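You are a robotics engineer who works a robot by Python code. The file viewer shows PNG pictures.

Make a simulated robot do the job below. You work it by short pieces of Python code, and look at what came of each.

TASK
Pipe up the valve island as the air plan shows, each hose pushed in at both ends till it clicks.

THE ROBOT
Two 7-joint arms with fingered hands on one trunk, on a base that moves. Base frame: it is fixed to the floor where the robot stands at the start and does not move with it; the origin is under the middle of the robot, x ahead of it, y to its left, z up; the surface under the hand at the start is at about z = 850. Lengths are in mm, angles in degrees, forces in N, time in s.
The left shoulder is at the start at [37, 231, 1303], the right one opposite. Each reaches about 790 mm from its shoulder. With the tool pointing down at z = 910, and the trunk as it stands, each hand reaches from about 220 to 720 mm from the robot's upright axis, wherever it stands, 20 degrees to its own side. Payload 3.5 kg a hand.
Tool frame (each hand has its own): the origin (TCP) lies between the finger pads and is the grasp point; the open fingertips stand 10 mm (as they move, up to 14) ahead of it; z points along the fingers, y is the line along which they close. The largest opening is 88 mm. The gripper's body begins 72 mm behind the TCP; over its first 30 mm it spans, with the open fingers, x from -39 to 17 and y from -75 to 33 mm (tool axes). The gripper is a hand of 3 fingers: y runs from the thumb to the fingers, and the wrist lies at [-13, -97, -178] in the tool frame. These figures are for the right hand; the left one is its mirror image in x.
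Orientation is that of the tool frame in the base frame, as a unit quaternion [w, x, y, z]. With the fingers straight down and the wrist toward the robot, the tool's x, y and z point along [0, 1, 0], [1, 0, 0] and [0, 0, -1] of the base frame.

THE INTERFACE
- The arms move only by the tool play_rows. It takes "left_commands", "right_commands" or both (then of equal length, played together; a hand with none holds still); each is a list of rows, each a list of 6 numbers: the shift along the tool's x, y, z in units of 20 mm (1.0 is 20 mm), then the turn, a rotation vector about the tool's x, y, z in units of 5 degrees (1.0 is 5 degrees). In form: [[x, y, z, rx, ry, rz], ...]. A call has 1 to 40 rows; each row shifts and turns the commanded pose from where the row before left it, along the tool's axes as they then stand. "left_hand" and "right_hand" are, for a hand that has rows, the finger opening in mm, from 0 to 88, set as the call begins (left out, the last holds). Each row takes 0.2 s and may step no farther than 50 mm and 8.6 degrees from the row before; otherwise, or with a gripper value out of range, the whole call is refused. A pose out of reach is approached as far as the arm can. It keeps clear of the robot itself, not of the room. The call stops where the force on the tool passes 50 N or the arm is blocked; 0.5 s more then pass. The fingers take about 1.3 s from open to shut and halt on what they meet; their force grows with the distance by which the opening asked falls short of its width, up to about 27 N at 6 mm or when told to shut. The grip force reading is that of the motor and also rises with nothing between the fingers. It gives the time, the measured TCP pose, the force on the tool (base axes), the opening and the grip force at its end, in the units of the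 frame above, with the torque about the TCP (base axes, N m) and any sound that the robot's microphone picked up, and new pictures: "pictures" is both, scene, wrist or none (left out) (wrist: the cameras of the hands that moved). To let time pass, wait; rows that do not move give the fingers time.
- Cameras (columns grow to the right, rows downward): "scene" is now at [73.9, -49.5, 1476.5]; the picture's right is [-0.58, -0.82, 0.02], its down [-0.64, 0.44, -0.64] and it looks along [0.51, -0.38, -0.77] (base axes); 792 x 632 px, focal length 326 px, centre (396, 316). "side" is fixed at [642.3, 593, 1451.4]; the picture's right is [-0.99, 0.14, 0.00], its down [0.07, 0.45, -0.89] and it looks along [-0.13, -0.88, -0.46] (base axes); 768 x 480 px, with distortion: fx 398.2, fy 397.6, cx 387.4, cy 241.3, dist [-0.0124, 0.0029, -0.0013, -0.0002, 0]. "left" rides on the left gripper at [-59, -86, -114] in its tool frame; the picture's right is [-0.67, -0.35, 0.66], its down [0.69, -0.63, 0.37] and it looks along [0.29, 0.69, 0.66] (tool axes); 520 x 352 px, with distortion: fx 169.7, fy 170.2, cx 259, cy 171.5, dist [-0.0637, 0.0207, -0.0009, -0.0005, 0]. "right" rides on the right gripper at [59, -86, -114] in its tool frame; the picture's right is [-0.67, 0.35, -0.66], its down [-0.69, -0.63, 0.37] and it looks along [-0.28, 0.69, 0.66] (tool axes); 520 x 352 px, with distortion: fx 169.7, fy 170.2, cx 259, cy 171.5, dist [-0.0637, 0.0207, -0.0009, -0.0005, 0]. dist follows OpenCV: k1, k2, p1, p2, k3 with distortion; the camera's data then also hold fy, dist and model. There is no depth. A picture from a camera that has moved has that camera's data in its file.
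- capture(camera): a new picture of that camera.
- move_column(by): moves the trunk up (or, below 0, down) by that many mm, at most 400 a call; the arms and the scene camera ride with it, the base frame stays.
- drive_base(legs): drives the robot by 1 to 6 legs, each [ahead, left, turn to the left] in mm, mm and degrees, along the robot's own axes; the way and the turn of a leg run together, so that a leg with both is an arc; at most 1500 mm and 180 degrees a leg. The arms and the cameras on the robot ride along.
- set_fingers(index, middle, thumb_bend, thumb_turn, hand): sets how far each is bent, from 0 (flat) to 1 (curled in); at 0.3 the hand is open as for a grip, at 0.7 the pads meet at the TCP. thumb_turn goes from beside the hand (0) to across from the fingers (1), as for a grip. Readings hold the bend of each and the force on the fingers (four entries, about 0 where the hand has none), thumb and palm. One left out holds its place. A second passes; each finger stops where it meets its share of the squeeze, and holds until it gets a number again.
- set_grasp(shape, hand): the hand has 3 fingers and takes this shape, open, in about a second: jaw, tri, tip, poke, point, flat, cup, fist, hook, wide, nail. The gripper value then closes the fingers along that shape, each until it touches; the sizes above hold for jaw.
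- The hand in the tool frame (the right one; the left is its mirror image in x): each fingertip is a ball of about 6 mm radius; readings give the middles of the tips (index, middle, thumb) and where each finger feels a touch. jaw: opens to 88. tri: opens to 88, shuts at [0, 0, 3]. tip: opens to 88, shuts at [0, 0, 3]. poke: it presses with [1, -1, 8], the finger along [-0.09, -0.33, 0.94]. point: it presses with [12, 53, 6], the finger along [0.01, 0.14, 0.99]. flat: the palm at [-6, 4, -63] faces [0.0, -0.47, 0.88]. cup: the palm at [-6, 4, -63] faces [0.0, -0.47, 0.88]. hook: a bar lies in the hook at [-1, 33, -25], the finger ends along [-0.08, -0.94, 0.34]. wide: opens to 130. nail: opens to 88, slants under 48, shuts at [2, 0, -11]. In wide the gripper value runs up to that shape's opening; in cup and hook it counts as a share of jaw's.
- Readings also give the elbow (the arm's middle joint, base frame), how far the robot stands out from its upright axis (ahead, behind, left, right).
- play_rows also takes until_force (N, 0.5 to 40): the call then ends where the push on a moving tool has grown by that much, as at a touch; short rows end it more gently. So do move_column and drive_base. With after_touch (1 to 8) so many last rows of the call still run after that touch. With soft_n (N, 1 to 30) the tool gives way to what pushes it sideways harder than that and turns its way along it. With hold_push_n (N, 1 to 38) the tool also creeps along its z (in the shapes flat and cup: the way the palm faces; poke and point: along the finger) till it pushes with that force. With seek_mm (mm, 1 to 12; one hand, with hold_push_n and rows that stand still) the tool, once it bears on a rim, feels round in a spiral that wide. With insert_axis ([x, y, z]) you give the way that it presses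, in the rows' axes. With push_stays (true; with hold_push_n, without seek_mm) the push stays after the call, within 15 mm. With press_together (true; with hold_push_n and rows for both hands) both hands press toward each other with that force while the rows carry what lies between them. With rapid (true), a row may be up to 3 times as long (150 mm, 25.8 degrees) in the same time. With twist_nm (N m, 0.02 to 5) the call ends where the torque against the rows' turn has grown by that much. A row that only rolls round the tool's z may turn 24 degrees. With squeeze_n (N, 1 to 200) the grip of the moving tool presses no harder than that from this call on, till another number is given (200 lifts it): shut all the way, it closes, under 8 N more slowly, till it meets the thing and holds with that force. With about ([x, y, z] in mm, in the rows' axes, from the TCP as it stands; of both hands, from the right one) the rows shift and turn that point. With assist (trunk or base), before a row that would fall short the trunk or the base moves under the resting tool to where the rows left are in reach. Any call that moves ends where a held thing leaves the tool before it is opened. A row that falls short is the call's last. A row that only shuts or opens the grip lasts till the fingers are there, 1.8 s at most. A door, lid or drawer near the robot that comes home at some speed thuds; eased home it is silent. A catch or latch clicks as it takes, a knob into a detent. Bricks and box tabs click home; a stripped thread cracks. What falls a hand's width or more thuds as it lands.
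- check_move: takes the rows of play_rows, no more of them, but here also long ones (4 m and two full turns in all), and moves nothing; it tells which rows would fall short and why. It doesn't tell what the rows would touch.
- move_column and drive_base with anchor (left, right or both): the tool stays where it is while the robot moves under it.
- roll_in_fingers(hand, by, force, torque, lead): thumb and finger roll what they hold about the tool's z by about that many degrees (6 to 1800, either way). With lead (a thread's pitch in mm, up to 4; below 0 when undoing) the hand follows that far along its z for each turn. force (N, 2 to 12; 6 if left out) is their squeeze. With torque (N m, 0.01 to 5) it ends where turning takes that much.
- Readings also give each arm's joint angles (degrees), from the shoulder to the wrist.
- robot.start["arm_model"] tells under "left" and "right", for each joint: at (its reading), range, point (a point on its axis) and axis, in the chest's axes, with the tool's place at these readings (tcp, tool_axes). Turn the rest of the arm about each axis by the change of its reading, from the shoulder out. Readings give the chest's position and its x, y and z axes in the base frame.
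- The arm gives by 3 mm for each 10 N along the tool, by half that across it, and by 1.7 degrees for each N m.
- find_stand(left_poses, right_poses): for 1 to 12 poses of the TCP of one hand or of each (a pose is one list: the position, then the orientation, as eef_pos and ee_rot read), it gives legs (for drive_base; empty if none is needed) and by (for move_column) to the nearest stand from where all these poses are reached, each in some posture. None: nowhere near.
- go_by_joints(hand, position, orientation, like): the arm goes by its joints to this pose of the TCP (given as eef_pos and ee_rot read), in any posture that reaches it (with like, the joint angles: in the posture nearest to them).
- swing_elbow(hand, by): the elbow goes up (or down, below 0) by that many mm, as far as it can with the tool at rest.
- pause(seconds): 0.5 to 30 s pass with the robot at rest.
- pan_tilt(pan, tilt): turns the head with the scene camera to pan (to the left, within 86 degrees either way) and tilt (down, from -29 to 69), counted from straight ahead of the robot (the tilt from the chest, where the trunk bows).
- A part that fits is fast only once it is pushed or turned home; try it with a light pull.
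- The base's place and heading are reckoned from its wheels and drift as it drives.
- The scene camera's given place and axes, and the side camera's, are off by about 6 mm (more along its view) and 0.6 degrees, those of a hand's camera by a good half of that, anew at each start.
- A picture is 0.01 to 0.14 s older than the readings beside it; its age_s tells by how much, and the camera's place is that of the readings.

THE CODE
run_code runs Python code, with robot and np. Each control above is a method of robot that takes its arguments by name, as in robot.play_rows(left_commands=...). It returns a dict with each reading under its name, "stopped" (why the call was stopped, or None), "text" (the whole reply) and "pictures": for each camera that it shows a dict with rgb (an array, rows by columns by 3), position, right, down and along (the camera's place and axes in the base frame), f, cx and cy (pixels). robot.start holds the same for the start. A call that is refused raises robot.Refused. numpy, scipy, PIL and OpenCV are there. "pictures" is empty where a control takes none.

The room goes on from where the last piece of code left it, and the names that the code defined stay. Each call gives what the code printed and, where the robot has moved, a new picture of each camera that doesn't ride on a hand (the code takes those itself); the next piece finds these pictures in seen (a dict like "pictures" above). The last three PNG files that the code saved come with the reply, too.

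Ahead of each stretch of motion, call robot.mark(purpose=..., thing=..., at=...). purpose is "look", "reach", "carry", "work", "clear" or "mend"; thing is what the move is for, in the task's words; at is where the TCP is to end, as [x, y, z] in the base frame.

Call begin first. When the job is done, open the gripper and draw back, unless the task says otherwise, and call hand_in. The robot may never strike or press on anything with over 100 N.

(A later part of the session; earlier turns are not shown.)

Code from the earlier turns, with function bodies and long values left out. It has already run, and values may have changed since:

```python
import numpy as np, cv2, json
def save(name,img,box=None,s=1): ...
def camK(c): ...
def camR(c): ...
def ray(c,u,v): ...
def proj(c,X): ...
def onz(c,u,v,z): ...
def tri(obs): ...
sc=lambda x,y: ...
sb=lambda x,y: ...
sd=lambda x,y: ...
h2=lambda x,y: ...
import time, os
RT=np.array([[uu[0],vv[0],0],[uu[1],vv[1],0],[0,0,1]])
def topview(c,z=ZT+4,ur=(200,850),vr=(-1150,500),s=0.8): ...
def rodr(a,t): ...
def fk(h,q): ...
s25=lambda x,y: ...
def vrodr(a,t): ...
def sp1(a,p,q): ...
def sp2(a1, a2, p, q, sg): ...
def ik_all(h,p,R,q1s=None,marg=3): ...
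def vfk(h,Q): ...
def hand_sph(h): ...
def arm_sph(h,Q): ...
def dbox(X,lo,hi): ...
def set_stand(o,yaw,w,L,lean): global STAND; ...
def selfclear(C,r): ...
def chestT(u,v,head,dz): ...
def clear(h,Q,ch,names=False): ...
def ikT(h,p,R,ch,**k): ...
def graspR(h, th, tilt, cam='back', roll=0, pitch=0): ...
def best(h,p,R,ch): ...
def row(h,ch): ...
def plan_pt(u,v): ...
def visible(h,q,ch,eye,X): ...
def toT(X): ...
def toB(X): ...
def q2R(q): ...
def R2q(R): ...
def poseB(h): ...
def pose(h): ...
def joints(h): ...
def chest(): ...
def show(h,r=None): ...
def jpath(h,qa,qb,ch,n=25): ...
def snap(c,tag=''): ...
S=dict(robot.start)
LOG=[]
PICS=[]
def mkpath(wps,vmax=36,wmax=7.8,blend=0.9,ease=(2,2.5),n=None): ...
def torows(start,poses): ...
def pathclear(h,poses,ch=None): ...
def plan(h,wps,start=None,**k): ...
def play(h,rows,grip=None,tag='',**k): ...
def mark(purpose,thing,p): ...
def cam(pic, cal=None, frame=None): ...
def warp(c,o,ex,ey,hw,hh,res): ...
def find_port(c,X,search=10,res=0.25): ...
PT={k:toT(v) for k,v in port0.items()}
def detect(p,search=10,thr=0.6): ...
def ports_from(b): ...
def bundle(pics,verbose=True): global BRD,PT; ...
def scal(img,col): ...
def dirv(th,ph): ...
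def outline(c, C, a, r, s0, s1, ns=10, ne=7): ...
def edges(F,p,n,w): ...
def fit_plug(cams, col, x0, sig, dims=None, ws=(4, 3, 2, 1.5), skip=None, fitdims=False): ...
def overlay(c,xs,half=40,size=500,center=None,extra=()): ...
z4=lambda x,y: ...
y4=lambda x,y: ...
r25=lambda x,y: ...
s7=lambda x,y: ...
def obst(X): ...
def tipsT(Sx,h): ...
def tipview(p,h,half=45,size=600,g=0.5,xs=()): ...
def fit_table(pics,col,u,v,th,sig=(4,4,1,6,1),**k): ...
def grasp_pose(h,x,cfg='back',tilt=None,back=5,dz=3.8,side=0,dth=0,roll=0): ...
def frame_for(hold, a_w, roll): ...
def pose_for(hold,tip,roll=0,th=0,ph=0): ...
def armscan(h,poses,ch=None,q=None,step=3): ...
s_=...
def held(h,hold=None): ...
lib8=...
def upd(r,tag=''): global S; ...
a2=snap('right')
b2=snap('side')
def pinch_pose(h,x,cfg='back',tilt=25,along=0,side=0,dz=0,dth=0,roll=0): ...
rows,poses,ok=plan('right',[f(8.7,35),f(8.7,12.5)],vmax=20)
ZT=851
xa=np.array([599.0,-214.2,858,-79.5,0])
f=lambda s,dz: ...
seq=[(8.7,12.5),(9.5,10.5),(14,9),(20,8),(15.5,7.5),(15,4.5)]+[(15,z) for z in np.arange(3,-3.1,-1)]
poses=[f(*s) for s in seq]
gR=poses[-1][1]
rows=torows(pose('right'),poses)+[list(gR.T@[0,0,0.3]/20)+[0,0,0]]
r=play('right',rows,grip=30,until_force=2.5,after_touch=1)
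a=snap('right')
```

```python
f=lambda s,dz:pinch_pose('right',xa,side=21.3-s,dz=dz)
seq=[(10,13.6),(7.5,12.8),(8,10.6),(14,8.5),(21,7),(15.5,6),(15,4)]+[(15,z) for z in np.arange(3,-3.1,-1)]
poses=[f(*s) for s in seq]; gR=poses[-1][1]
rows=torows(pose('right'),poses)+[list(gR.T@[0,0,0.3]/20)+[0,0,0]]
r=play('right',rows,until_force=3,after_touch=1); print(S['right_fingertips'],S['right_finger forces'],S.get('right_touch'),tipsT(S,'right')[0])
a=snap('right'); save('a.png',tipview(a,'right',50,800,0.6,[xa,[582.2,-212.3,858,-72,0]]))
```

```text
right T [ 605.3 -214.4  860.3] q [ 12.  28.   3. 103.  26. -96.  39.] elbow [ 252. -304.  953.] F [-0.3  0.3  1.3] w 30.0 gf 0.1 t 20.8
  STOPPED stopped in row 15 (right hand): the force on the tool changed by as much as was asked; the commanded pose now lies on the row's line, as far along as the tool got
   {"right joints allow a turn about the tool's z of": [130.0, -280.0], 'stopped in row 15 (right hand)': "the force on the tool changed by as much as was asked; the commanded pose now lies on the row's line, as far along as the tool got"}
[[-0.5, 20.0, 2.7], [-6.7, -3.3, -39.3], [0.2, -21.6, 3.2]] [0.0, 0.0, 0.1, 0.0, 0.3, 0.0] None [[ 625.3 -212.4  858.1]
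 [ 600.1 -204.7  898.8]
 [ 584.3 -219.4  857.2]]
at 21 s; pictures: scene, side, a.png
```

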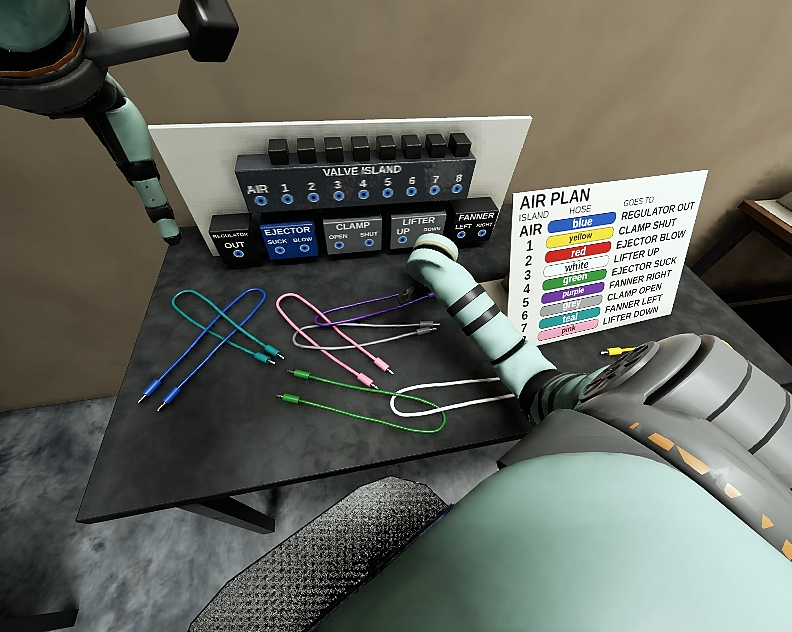

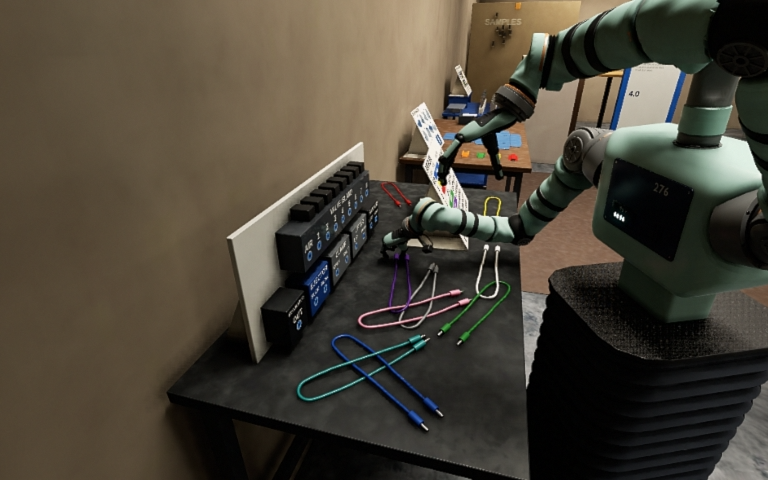

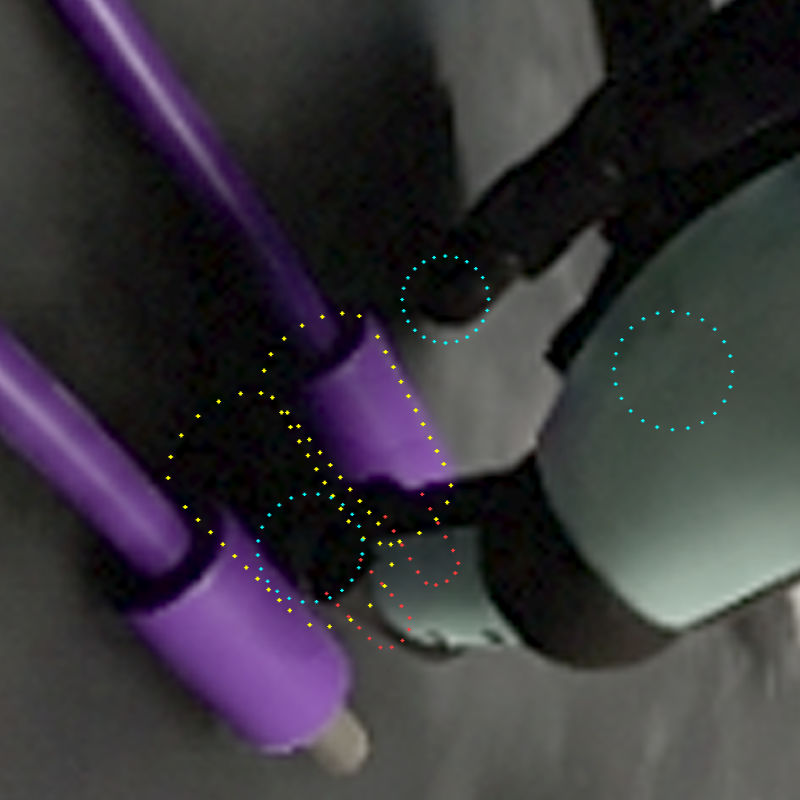

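```python
p,R=pose('right'); g=pinch_pose('right',xa,side=1.2); gp=np.r_[g[0][:2],p[2]]
rows=torows((p,R),[((p+gp)/2,R),(gp,R)])+[[0]*6]*2
r=play('right',rows,grip=0,squeeze_n=12)
def fing(h): print('  tips',S[h+'_fingertips'],'ff',S[h+'_finger forces'],'touch',S.get(h+'_touch'),'M',(np.array(S[h+'_moment'])@RT).round(3).tolist())
fing('right'); print(tipsT(S,'right')[0])
p,R=pose('right'); av=dirv(-79.5,0); C=p+R@[0,0,3]; C[2]=858; HOLD=dict(C=R.T@(C-p),a=R.T@av)
a=snap('right'); im0=tipview(a,'right',50,600,0.6,[held('right')])
mark('carry','purple hose end to FANNER RIGHT',p+[0,0,30])
r=play('right',torows((p,R),[(p+[0,0,z],R) for z in (5,14,24,30)])); fing('right')
a=snap('right'); b=snap('side'); s_=snap('scene')
save('a.png',np.hstack([im0,tipview(a,'right',50,600,0.6,[held('right')])])); save('b.png',np.hstack([overlay(cam(q),[held('right')],60,600) for q in (b,s_)]))
```

```text
right T [ 599.6 -210.3  860.8] q [ 12.  27.   3. 104.  25. -97.  39.] elbow [ 248. -301.  950.] F [0.6 0.1 1.1] w 8.6 gf 5.4 t 22.1
   {'left_mean force': [0.23, 0.09, 0.06], 'right_mean force': [-0.02, -0.13, 1.18], 'right_touch': [[0.6, 6.9, 4.6], None, [-0.5, -8.1, 3.1]], "right joints allow a turn about the tool's z of": [130.0, -280.0]}
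  tips [[0.4, 10.5, 4.5], [-6.7, -3.0, -40.4], [0.0, -12.9, 2.7]] ff [6.9, 0.1, 0.0, 0.1, 5.8, 0.0] touch [[0.6, 6.9, 4.6], None, [-0.5, -8.1, 3.1]] M [-0.022, 0.001, -0.01]
[[ 610.2 -209.9  856.6]
 [ 594.5 -200.2  900.3]
 [ 587.1 -213.7  858.3]]
right T [ 600.9 -210.2  889. ] q [  14.   26.    5.  108.   29. -104.   38.] elbow [ 255. -296.  948.] F [ 0.6  0.8 -0.5] w 11.3 gf 5.4 t 23.3
   {'right_touch': [[-0.1, 5.4, 2.9], None, [0.9, -8.3, 2.2]], "right joints allow a turn about the tool's z of": [140.0, -290.0]}
  tips [[1.4, 9.8, 2.6], [-7.2, -3.1, -48.4], [0.0, -11.8, 1.6]] ff [4.6, 0.0, 0.0, 0.0, 4.7, 0.0] touch [[-0.1, 5.4, 2.9], None, [0.9, -8.3, 2.2]] M [-0.008, 0.018, 0.05]
at 24 s; pictures: scene, side, a.png, b.png
```

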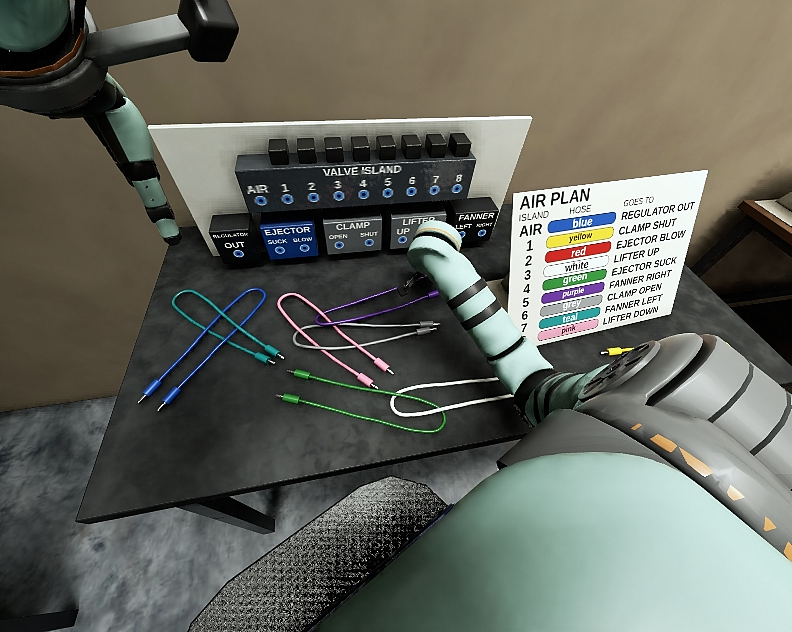

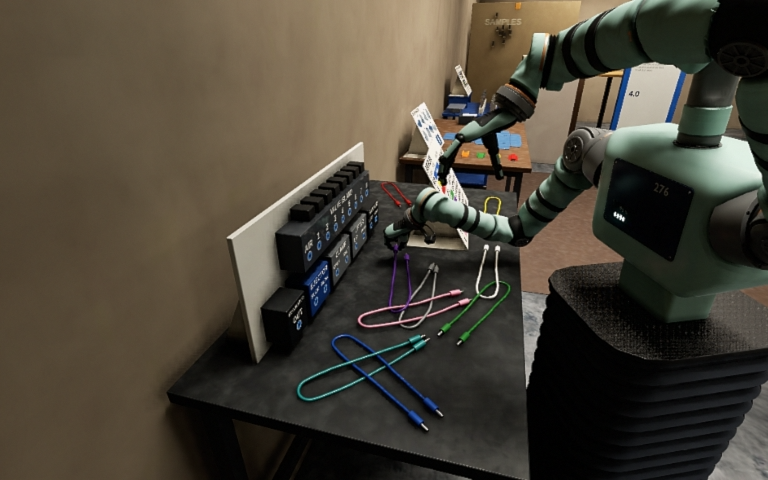

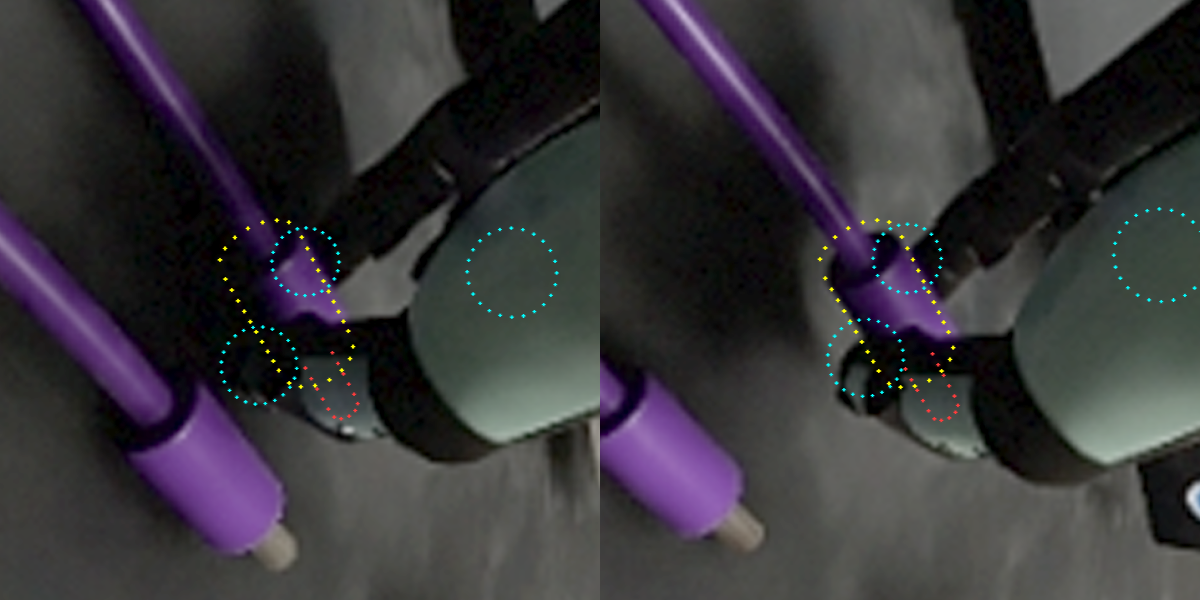

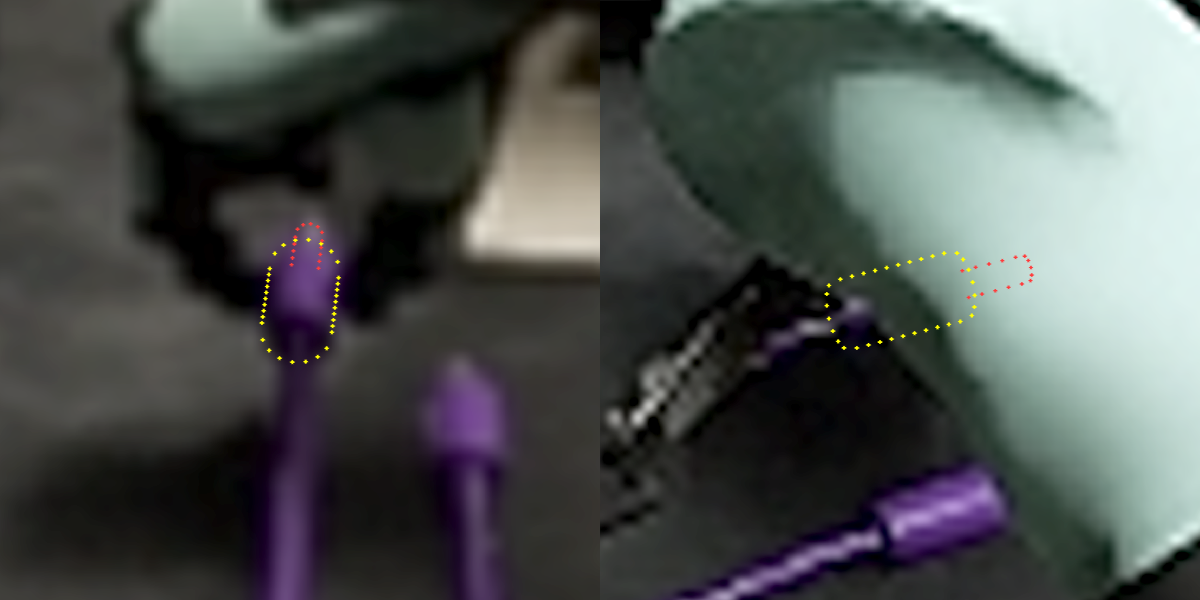

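```python
ims=[tipview(a,'right',45,500,0.6,[held('right')])]
r=play('right',[[0]*6]*4,grip=0,squeeze_n=200); fing('right')
a=snap('right'); ims.append(tipview(a,'right',45,500,0.6,[held('right')]))
r=upd(robot.pause(seconds=1.5)); show('right',r); fing('right')
a=snap('right'); ims.append(tipview(a,'right',45,500,0.6,[held('right')]))
save('a.png',np.hstack(ims))
```

```text
right T [ 600.9 -210.3  888.8] q [  14.   26.    5.  108.   29. -104.   38.] elbow [ 255. -296.  948.] F [0.  0.2 0.2] w 8.3 gf 12.1 t 24.4
   {'left_mean force': [0.43, 0.28, 0.12], 'right_mean force': [0.06, 0.29, -0.46], 'right_touch': [[1.9, 6.0, 4.2], None, [0.9, -7.1, 3.2]], "right joints allow a turn about the tool's z of": [140.0, -290.0]}
  tips [[2.1, 10.3, 3.2], [-6.6, -1.9, -49.0], [0.4, -11.0, 2.7]] ff [10.6, 0.0, 0.0, 0.1, 10.3, 0.0] touch [[1.9, 6.0, 4.2], None, [0.9, -7.1, 3.2]] M [-0.004, 0.009, 0.03]
right T [ 600.9 -210.3  888.7] q [  14.   26.    5.  108.   29. -104.   38.] elbow [ 255. -296.  948.] F [-0.2 -0.2 -0.4] w 9.9 gf 12.3 t 26.3
   {'left_mean force': [0.09, 0.07, -0.12], 'right_mean force': [0.02, 0.25, -0.11], 'right_touch': [[1.2, 6.1, 2.6], None, [0.5, -8.7, 2.4]]}
  tips [[0.5, 9.4, 3.5], [-6.6, -1.9, -49.0], [0.4, -11.8, 1.7]] ff [11.5, 0.0, 0.0, 0.0, 11.3, 0.0] touch [[1.2, 6.1, 2.6], None, [0.5, -8.7, 2.4]] M [0.005, 0.013, 0.0]
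at 26 s; pictures: scene, side, a.png
```

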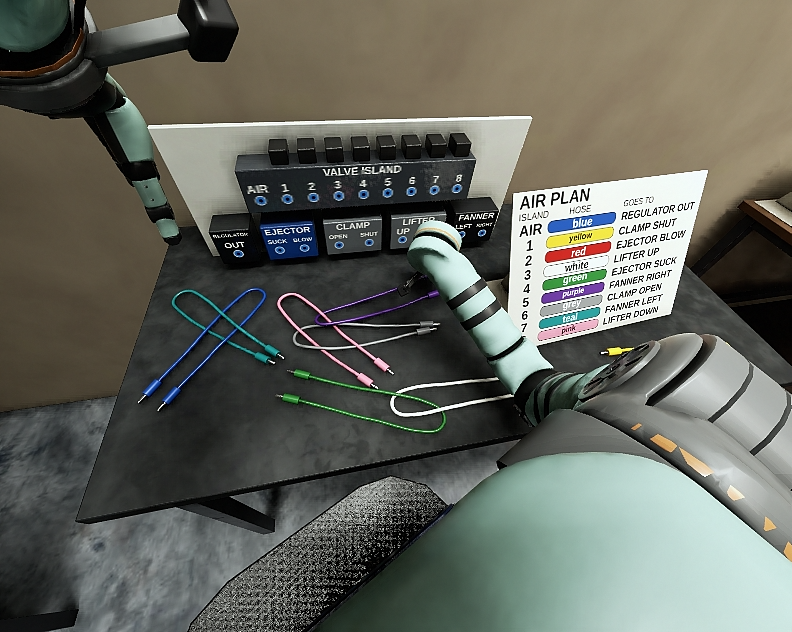

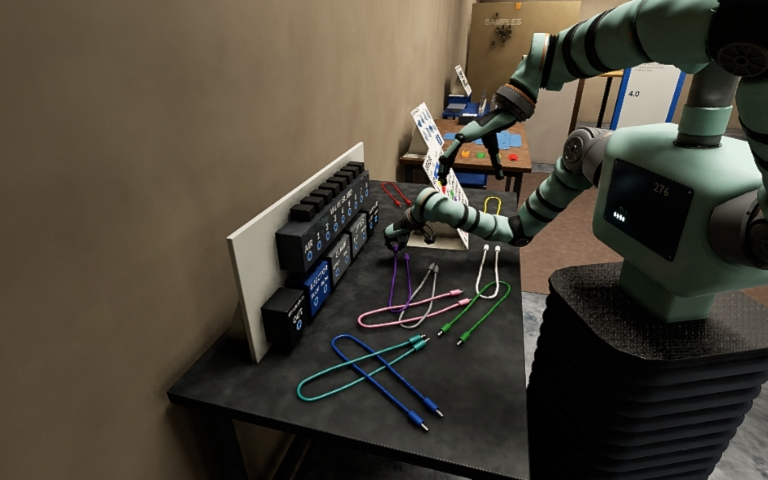

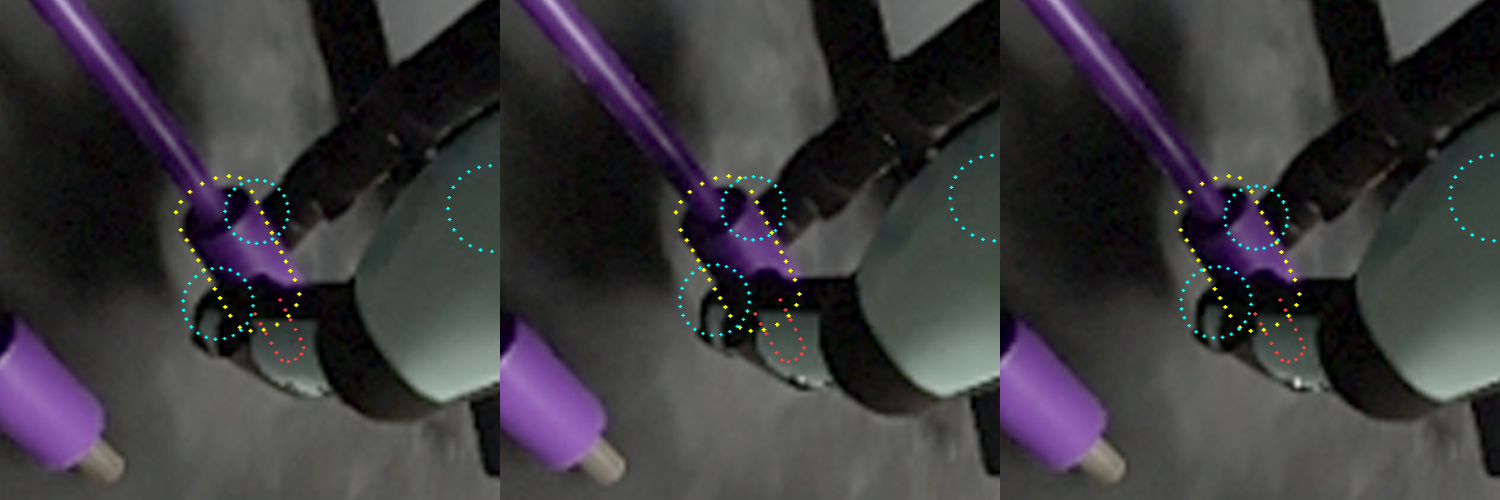

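```python
p,R=pose('right'); a0=a
left=np.array([-av[1],av[0],0]); R2=rodr(left,np.radians(12))@R; c=p+R@[0,0,3]; tgt=(c+[0,0,17]-R2@[0,0,3],R2)
rows,poses,ok=plan('right',[tgt])
mark('carry','purple hose end to FANNER RIGHT',tgt[0])
r=play('right',rows); fing('right')
a=snap('right'); b=snap('side'); s_=snap('scene')
print(held('right'))
save('a.png',np.hstack([tipview(q,'right',60,600,0.6,[]) for q in (a0,a)])); save('b.png',np.hstack([overlay(cam(q),[held('right')],120,700) for q in (b,s_)]))
```

```text
4 rows; every row is in reach | hand clearance ((51, 'table', 6), (59, 'plan', 0))
right T [ 601.  -211.6  906.5] q [  14.   26.   14.  109.   41. -106.   38.] elbow [ 258. -294.  953.] F [-1.  -0.3  1.2] w 9.9 gf 12.2 t 27.4
   {'right_touch': [[0.8, 5.9, 2.9], None, [0.9, -8.5, 3.1]], "right joints allow a turn about the tool's z of": [150.0, -280.0]}
  tips [[0.5, 9.4, 3.5], [-6.6, -1.9, -49.0], [0.4, -11.8, 1.7]] ff [11.6, 0.0, 0.0, 0.0, 11.2, 0.0] touch [[0.8, 5.9, 2.9], None, [0.9, -8.5, 3.1]] M [0.004, -0.009, 0.01]
[ 601.1 -212.3  903.5  -79.4  -11.4]
at 28 s; pictures: scene, side, a.png, b.png
```

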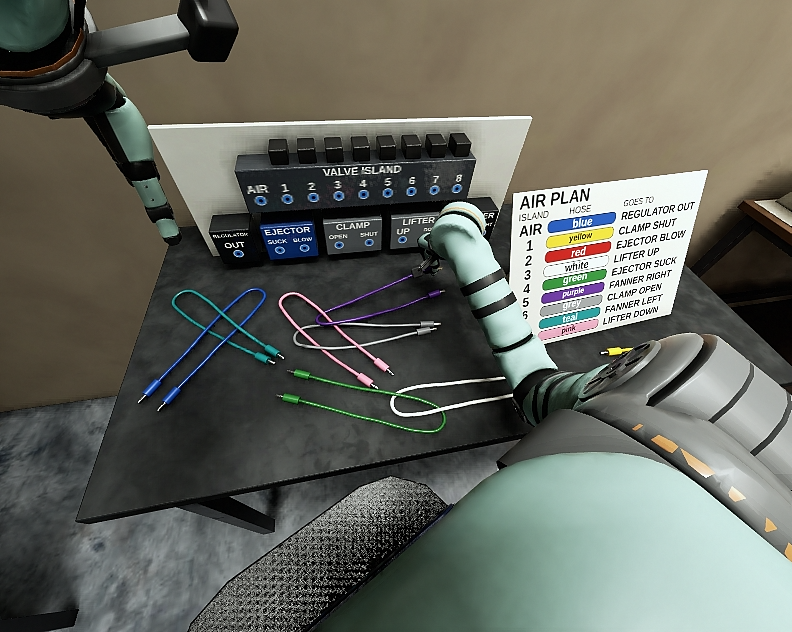

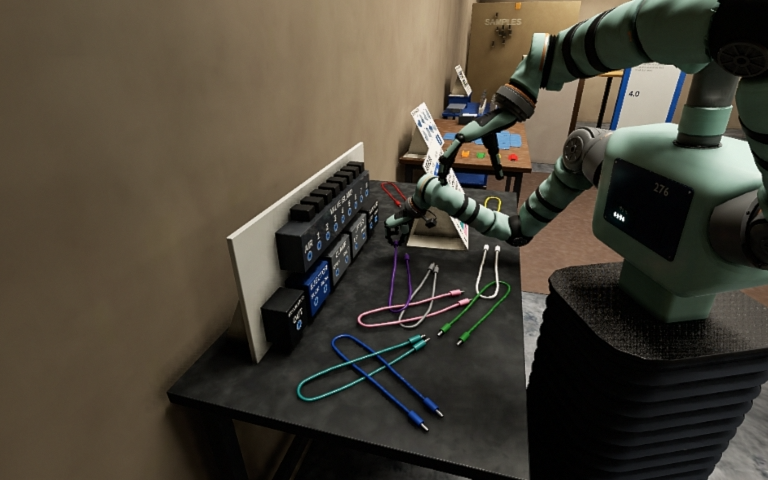

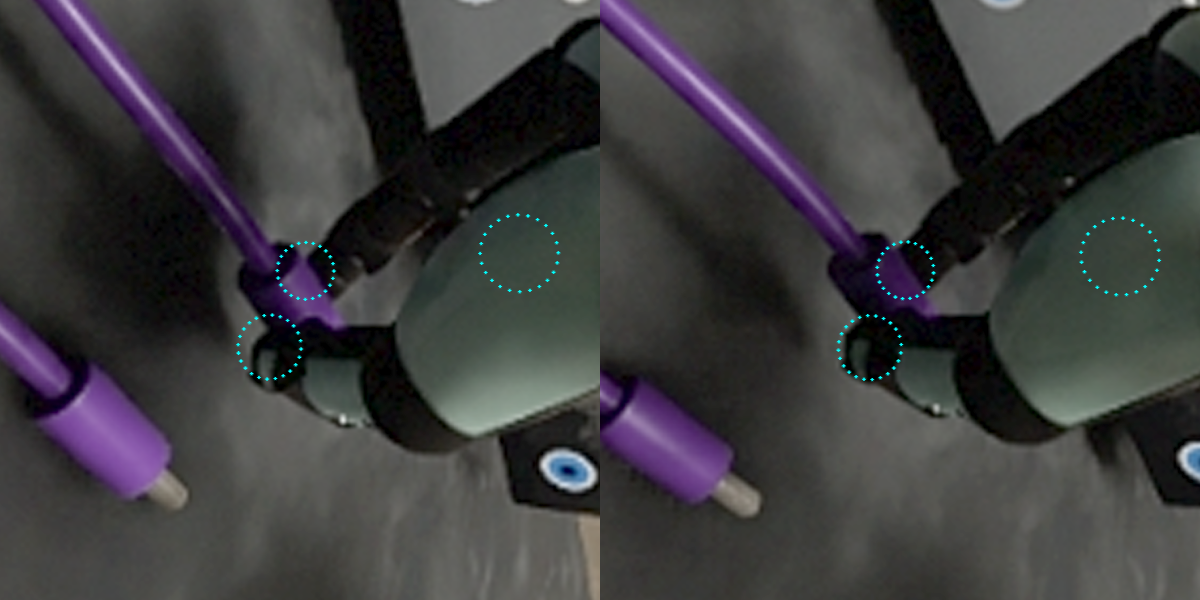

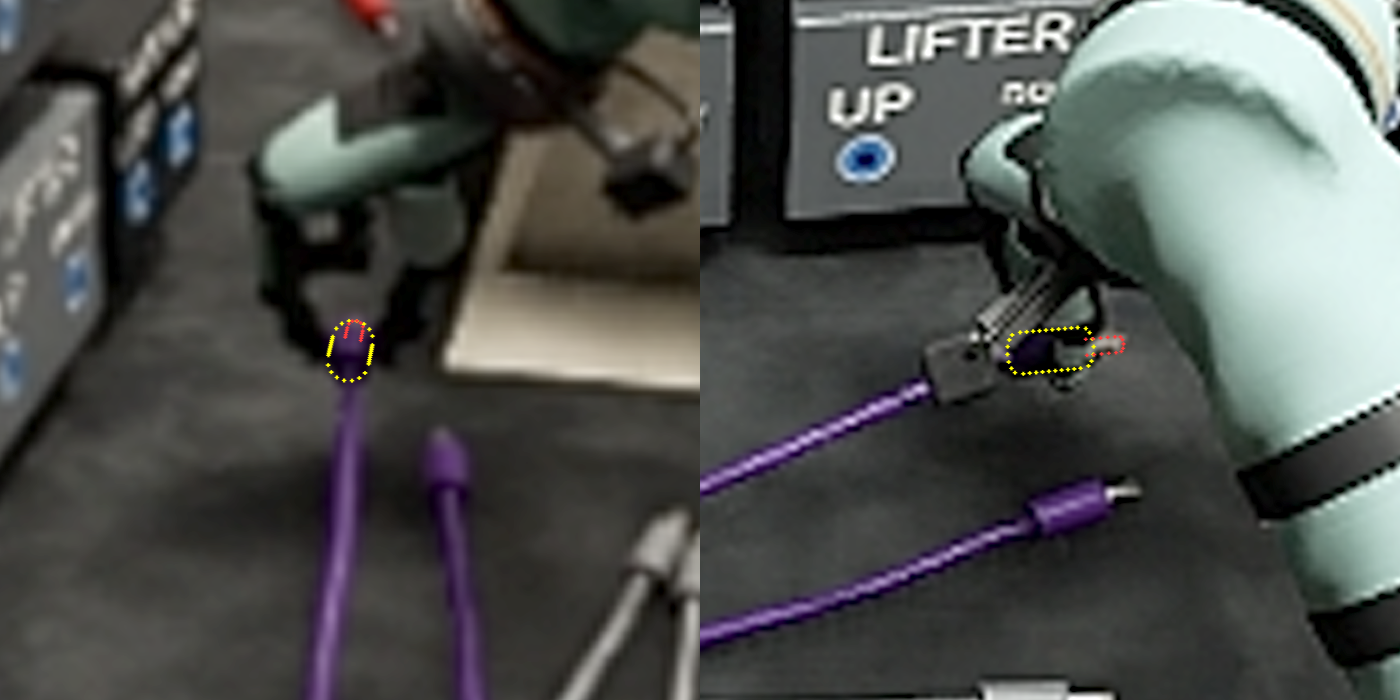

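```python
def held_at(Sx,h,hold):
    p=toT(Sx[h+'_eef_pos']); R=RT.T@q2R(Sx[h+'_ee_rot']); a=R@hold['a']; C=p+R@hold['C']; return np.r_[C,np.degrees(np.arctan2(a[1],a[0])),np.degrees(np.arcsin(a[2]/np.linalg.norm(a)))]
rp=[p for p in PICS if p['cam']=='right']
def bright(c,g=0.55):
    c=dict(c); c['rgb']=(255*(c['rgb']/255.)**(g/0.75)).astype(np.uint8); return c
ims=[overlay(bright(cam(q)),[held_at(q['S'],'right',HOLD)],26,480) for q in (rp[-5],rp[-4],rp[-2],rp[-1])]
ims+=[overlay(bright(cam(q),0.65),[held('right')],35,480) for q in (b,s_)]
save('a.png',np.vstack([np.hstack(ims[:3]),np.hstack(ims[3:])]))
print([q['age_s'] for q in rp[-5:]])
```

```text
[0.043, 0.025, 0.024, 0.037, 0.029]
at 28 s; pictures: a.png
```

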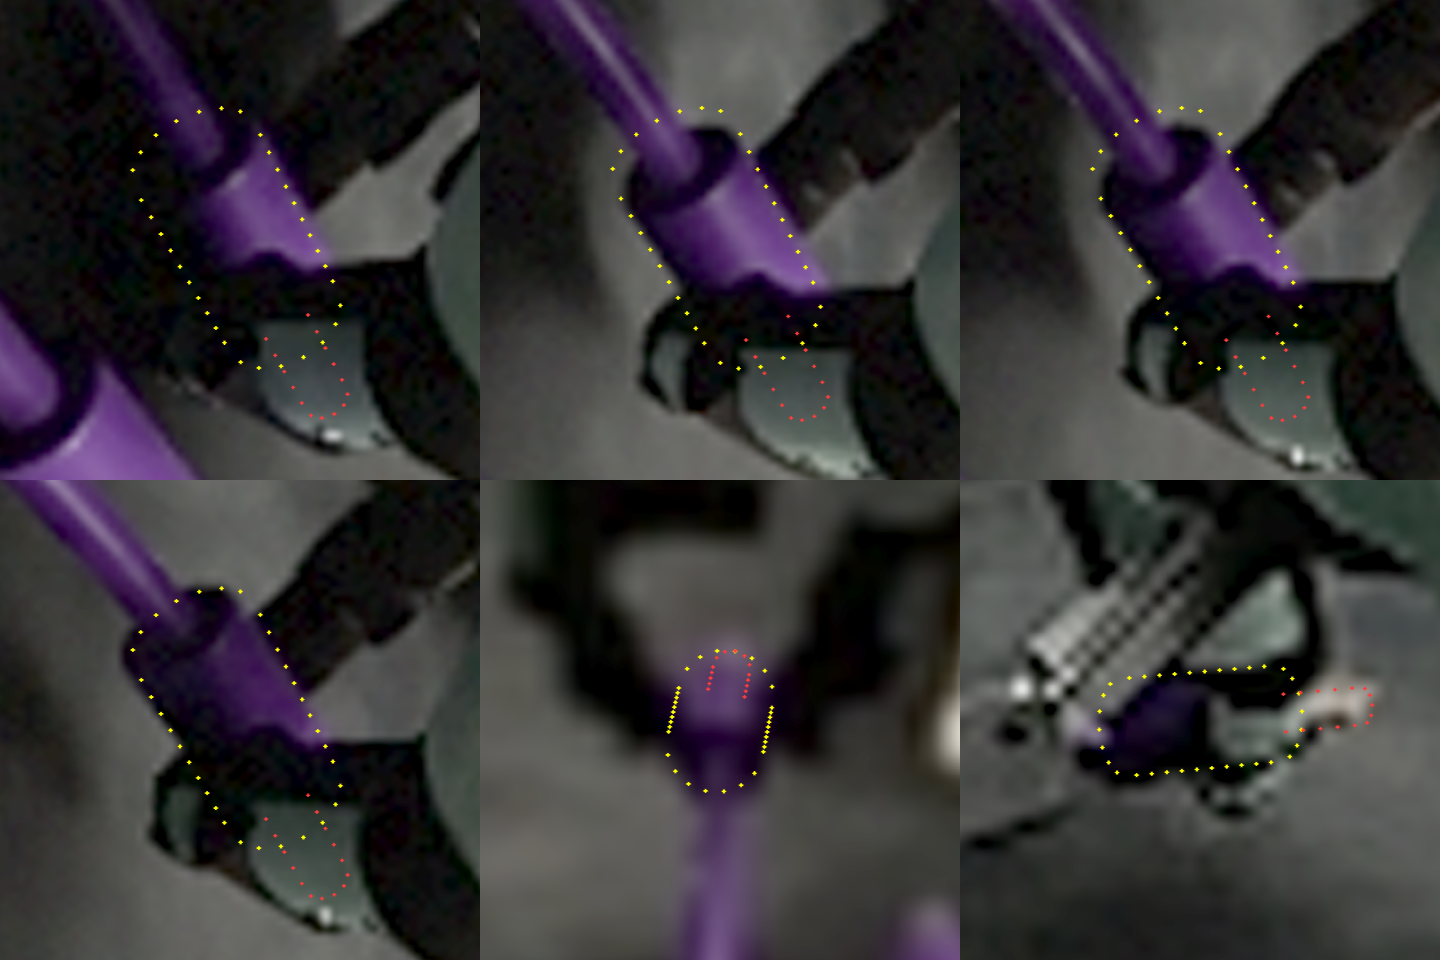

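```python
_snap0=snap
def snap(c,tag='',wait=0.0):
    if wait: time.sleep(wait)
    return _snap0(c,tag)
a=snap('right',wait=0.5); im0=overlay(bright(cam(a)),[held('right')],26,480)
def repitch(hold,dp,dy=0):
    # pivot the held plug nose-up by dp about the pinch axis, and turn it by dy toward the fingers' side
    a=hold['a']; y=np.array([0,1.,0]); n=np.cross(a,y); n/=np.linalg.norm(n); n*=np.sign(-n[2])
    a2=a*np.cos(np.radians(dp))+n*np.sin(np.radians(dp))+y*np.tan(np.radians(dy)); a2/=np.linalg.norm(a2)
    c=np.array([0,hold['C'][1],3.]); return dict(C=c+(hold['C']-c)+((hold['C']-c)@a)*(a2-a),a=a2)
H1=repitch(HOLD,5)
wp=[pose_for(H1,t,ro,th,0) for t,ro,th in [([625,-243,912],-15,-62),([655,-252,918],-40,-36),([686,-262,920],-68,-4)]]
rows,poses,ok=plan('right',wp,vmax=26)
armscan('right',poses,step=5)
if ok:
    mark('carry','purple hose end to FANNER RIGHT',pose_for(H1,PT['RIGHT'],-70)[0])
    r=play('right',rows); fing('right'); print(wp[-1][0])
    a=snap('right',wait=0.5); b=snap('side'); s_=snap('scene'); x=held('right',H1); print(x)
    save('a.png',np.vstack([np.hstack([im0,overlay(bright(cam(a)),[x],26,480)]),np.hstack([overlay(bright(cam(q),.65),[x],45,480) for q in (b,s_)])])); save('b.png',a['rgb'],None,2)
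```

```text
16 rows; every row is in reach | hand clearance ((40, 'island', 0), (41, 'low', 3))
0 [ 602. -212.  907.] hand 59 | low [  21.    9.   28.  108.   31. -107.   17.] [ 256. -206.  937.] 31 78 | near [  15.   26.   14.  108.   42. -106.   35.] [ 262. -290.  954.] 48 157 | min 31
5 [ 619. -223.  917.] hand 50 | low [  33.   15.   29.   93.   41. -128.   -2.] [ 319. -199.  974.] 65 112 | near [  28.   28.   14.   92.   57. -127.   13.] [ 323. -267.  987.] 40 168 | min 11
10 [ 641. -241.  920.] hand 42 | low [  41.   17.   25.   77.   33. -134.  -29.] [ 353. -185. 1003.] 78 135 | near [  38.   27.   12.   76.   51. -137.  -16.] [ 358. -230. 1011.] 56 168 | min 5
15 [ 657. -257.  921.] hand 41 | low [  41.   13.   26.   74.    8. -122.  -62.] [ 343. -165.  996.] 82 115 | near [  38.   39.  -11.   74.   56. -131.  -29.] [ 370. -272. 1036.] 28 208 | min 11
right T [ 656.1 -258.7  921.1] q [  38.   41.  -15.   75.   62. -132.  -25.] elbow [ 374. -285. 1047.] F [ 0.3 -0.2 -0.2] w 7.6 gf 18.0 t 32.0
   {"right joints allow a turn about the tool's z of": [180.0, -60.0]}
  tips [[7.0, -2.8, -0.8], [-6.6, -1.9, -49.0], [-2.1, -0.2, -2.1]] ff [0.1, 0.1, 0.0, 0.0, 0.1, 0.0] touch None M [-0.015, -0.04, -0.01]
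[ 657.2 -257.3  921.1]
[ 656.9 -261.4  920.    -4.3    0. ]
at 33 s; pictures: scene, side, a.png, b.png
```

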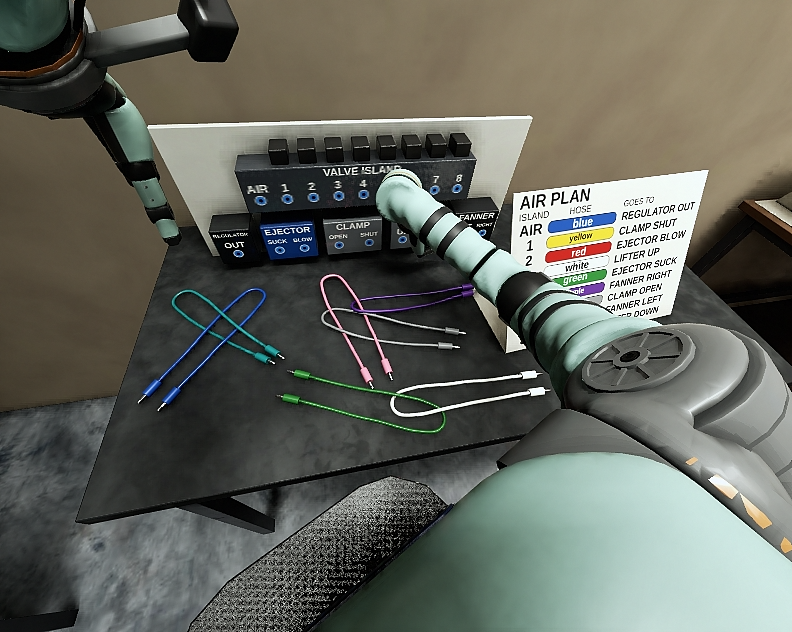

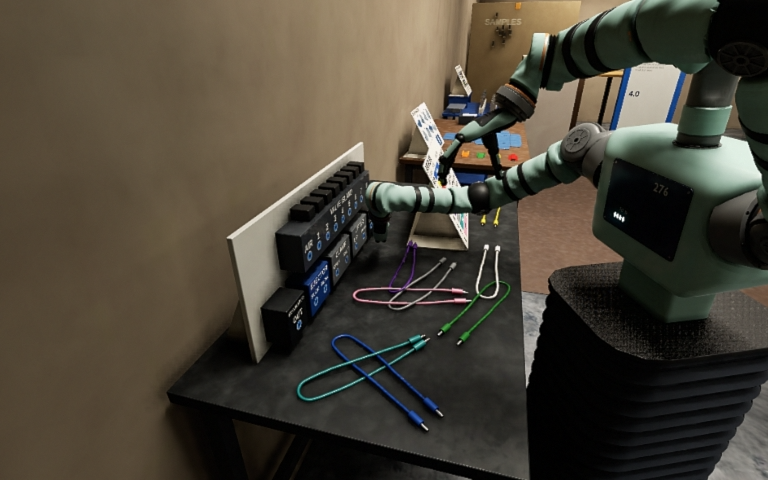

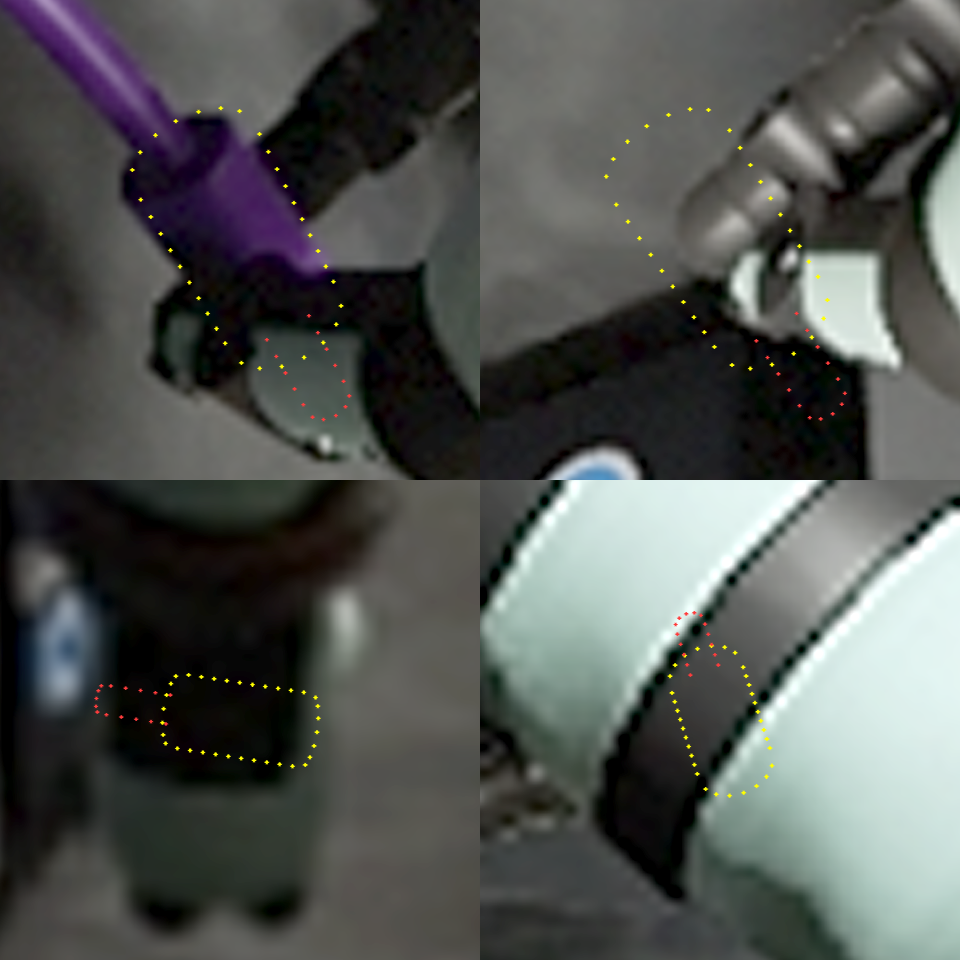

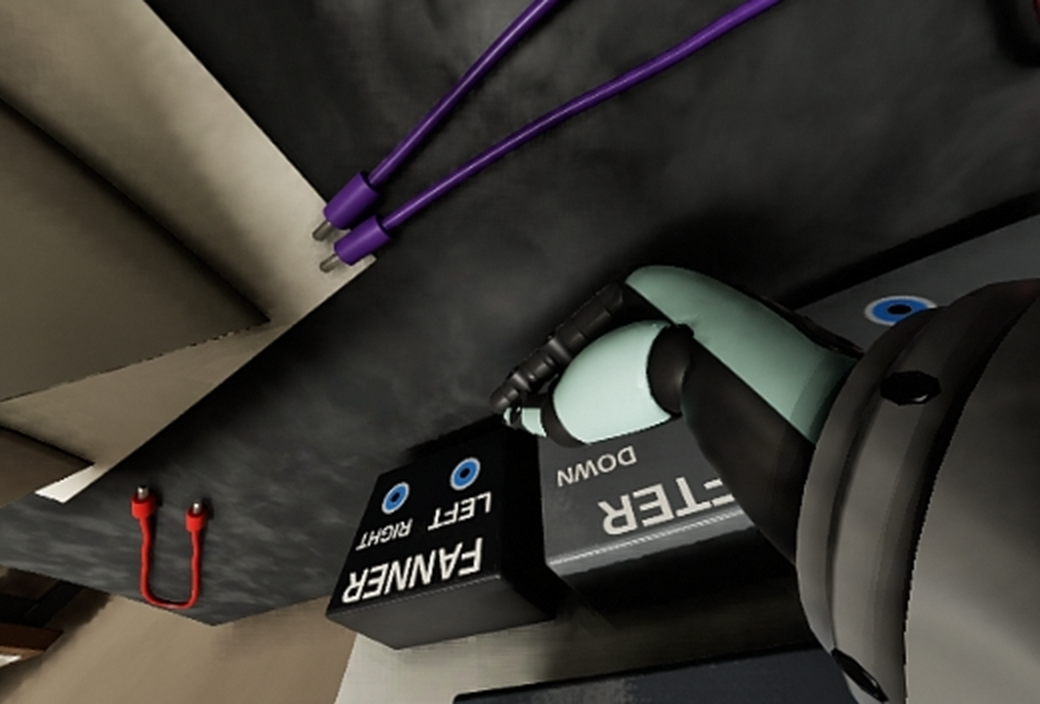

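```python
sp=[p for p in PICS if p['cam']=='scene']; sdl=[p for p in PICS if p['cam']=='side']; rp=[p for p in PICS if p['cam']=='right']
print([(p['S']['t']) for p in sp],[(p['S']['t']) for p in sdl],[(p['S']['t']) for p in rp])
# vertical plane through the lifted strand at t=27
d=dirv(-77,0); o=np.array([601,-212,880.])-d*120
ims=[warp(bright(cam(q),.65),o,d,[0,0,-1],170,45,0.25) for q in (sp[-2],rp[-2])]
for im in ims:
    for z in (851,870,890,910): cv2.line(im,(0,int((880+45-z)*4)),(30,int((880+45-z)*4)),(255,255,0),1)
save('a.png',np.vstack(ims))
save('b.png',np.hstack([tipview(rp[-1],'right',40,700,0.7),tipview(rp[1],'right',40,700,0.6)]))
save('c.png',warp(cam(sp[-1]),[500,-100,855],[0,-1,0],[-1,0,0],330,220,0.5))
```

```text
[0.0, 2.4, 5.0, 12.4, 23.3, 27.4, 32.0] [0.0, 12.4, 13.5, 23.3, 27.4, 32.0] [0.0, 2.4, 5.0, 6.9, 9.4, 10.7, 12.4, 13.5, 15.5, 17.2, 20.8, 22.1, 23.3, 24.4, 26.3, 27.4, 27.4, 32.0]
at 33 s; pictures: a.png, b.png, c.png
```

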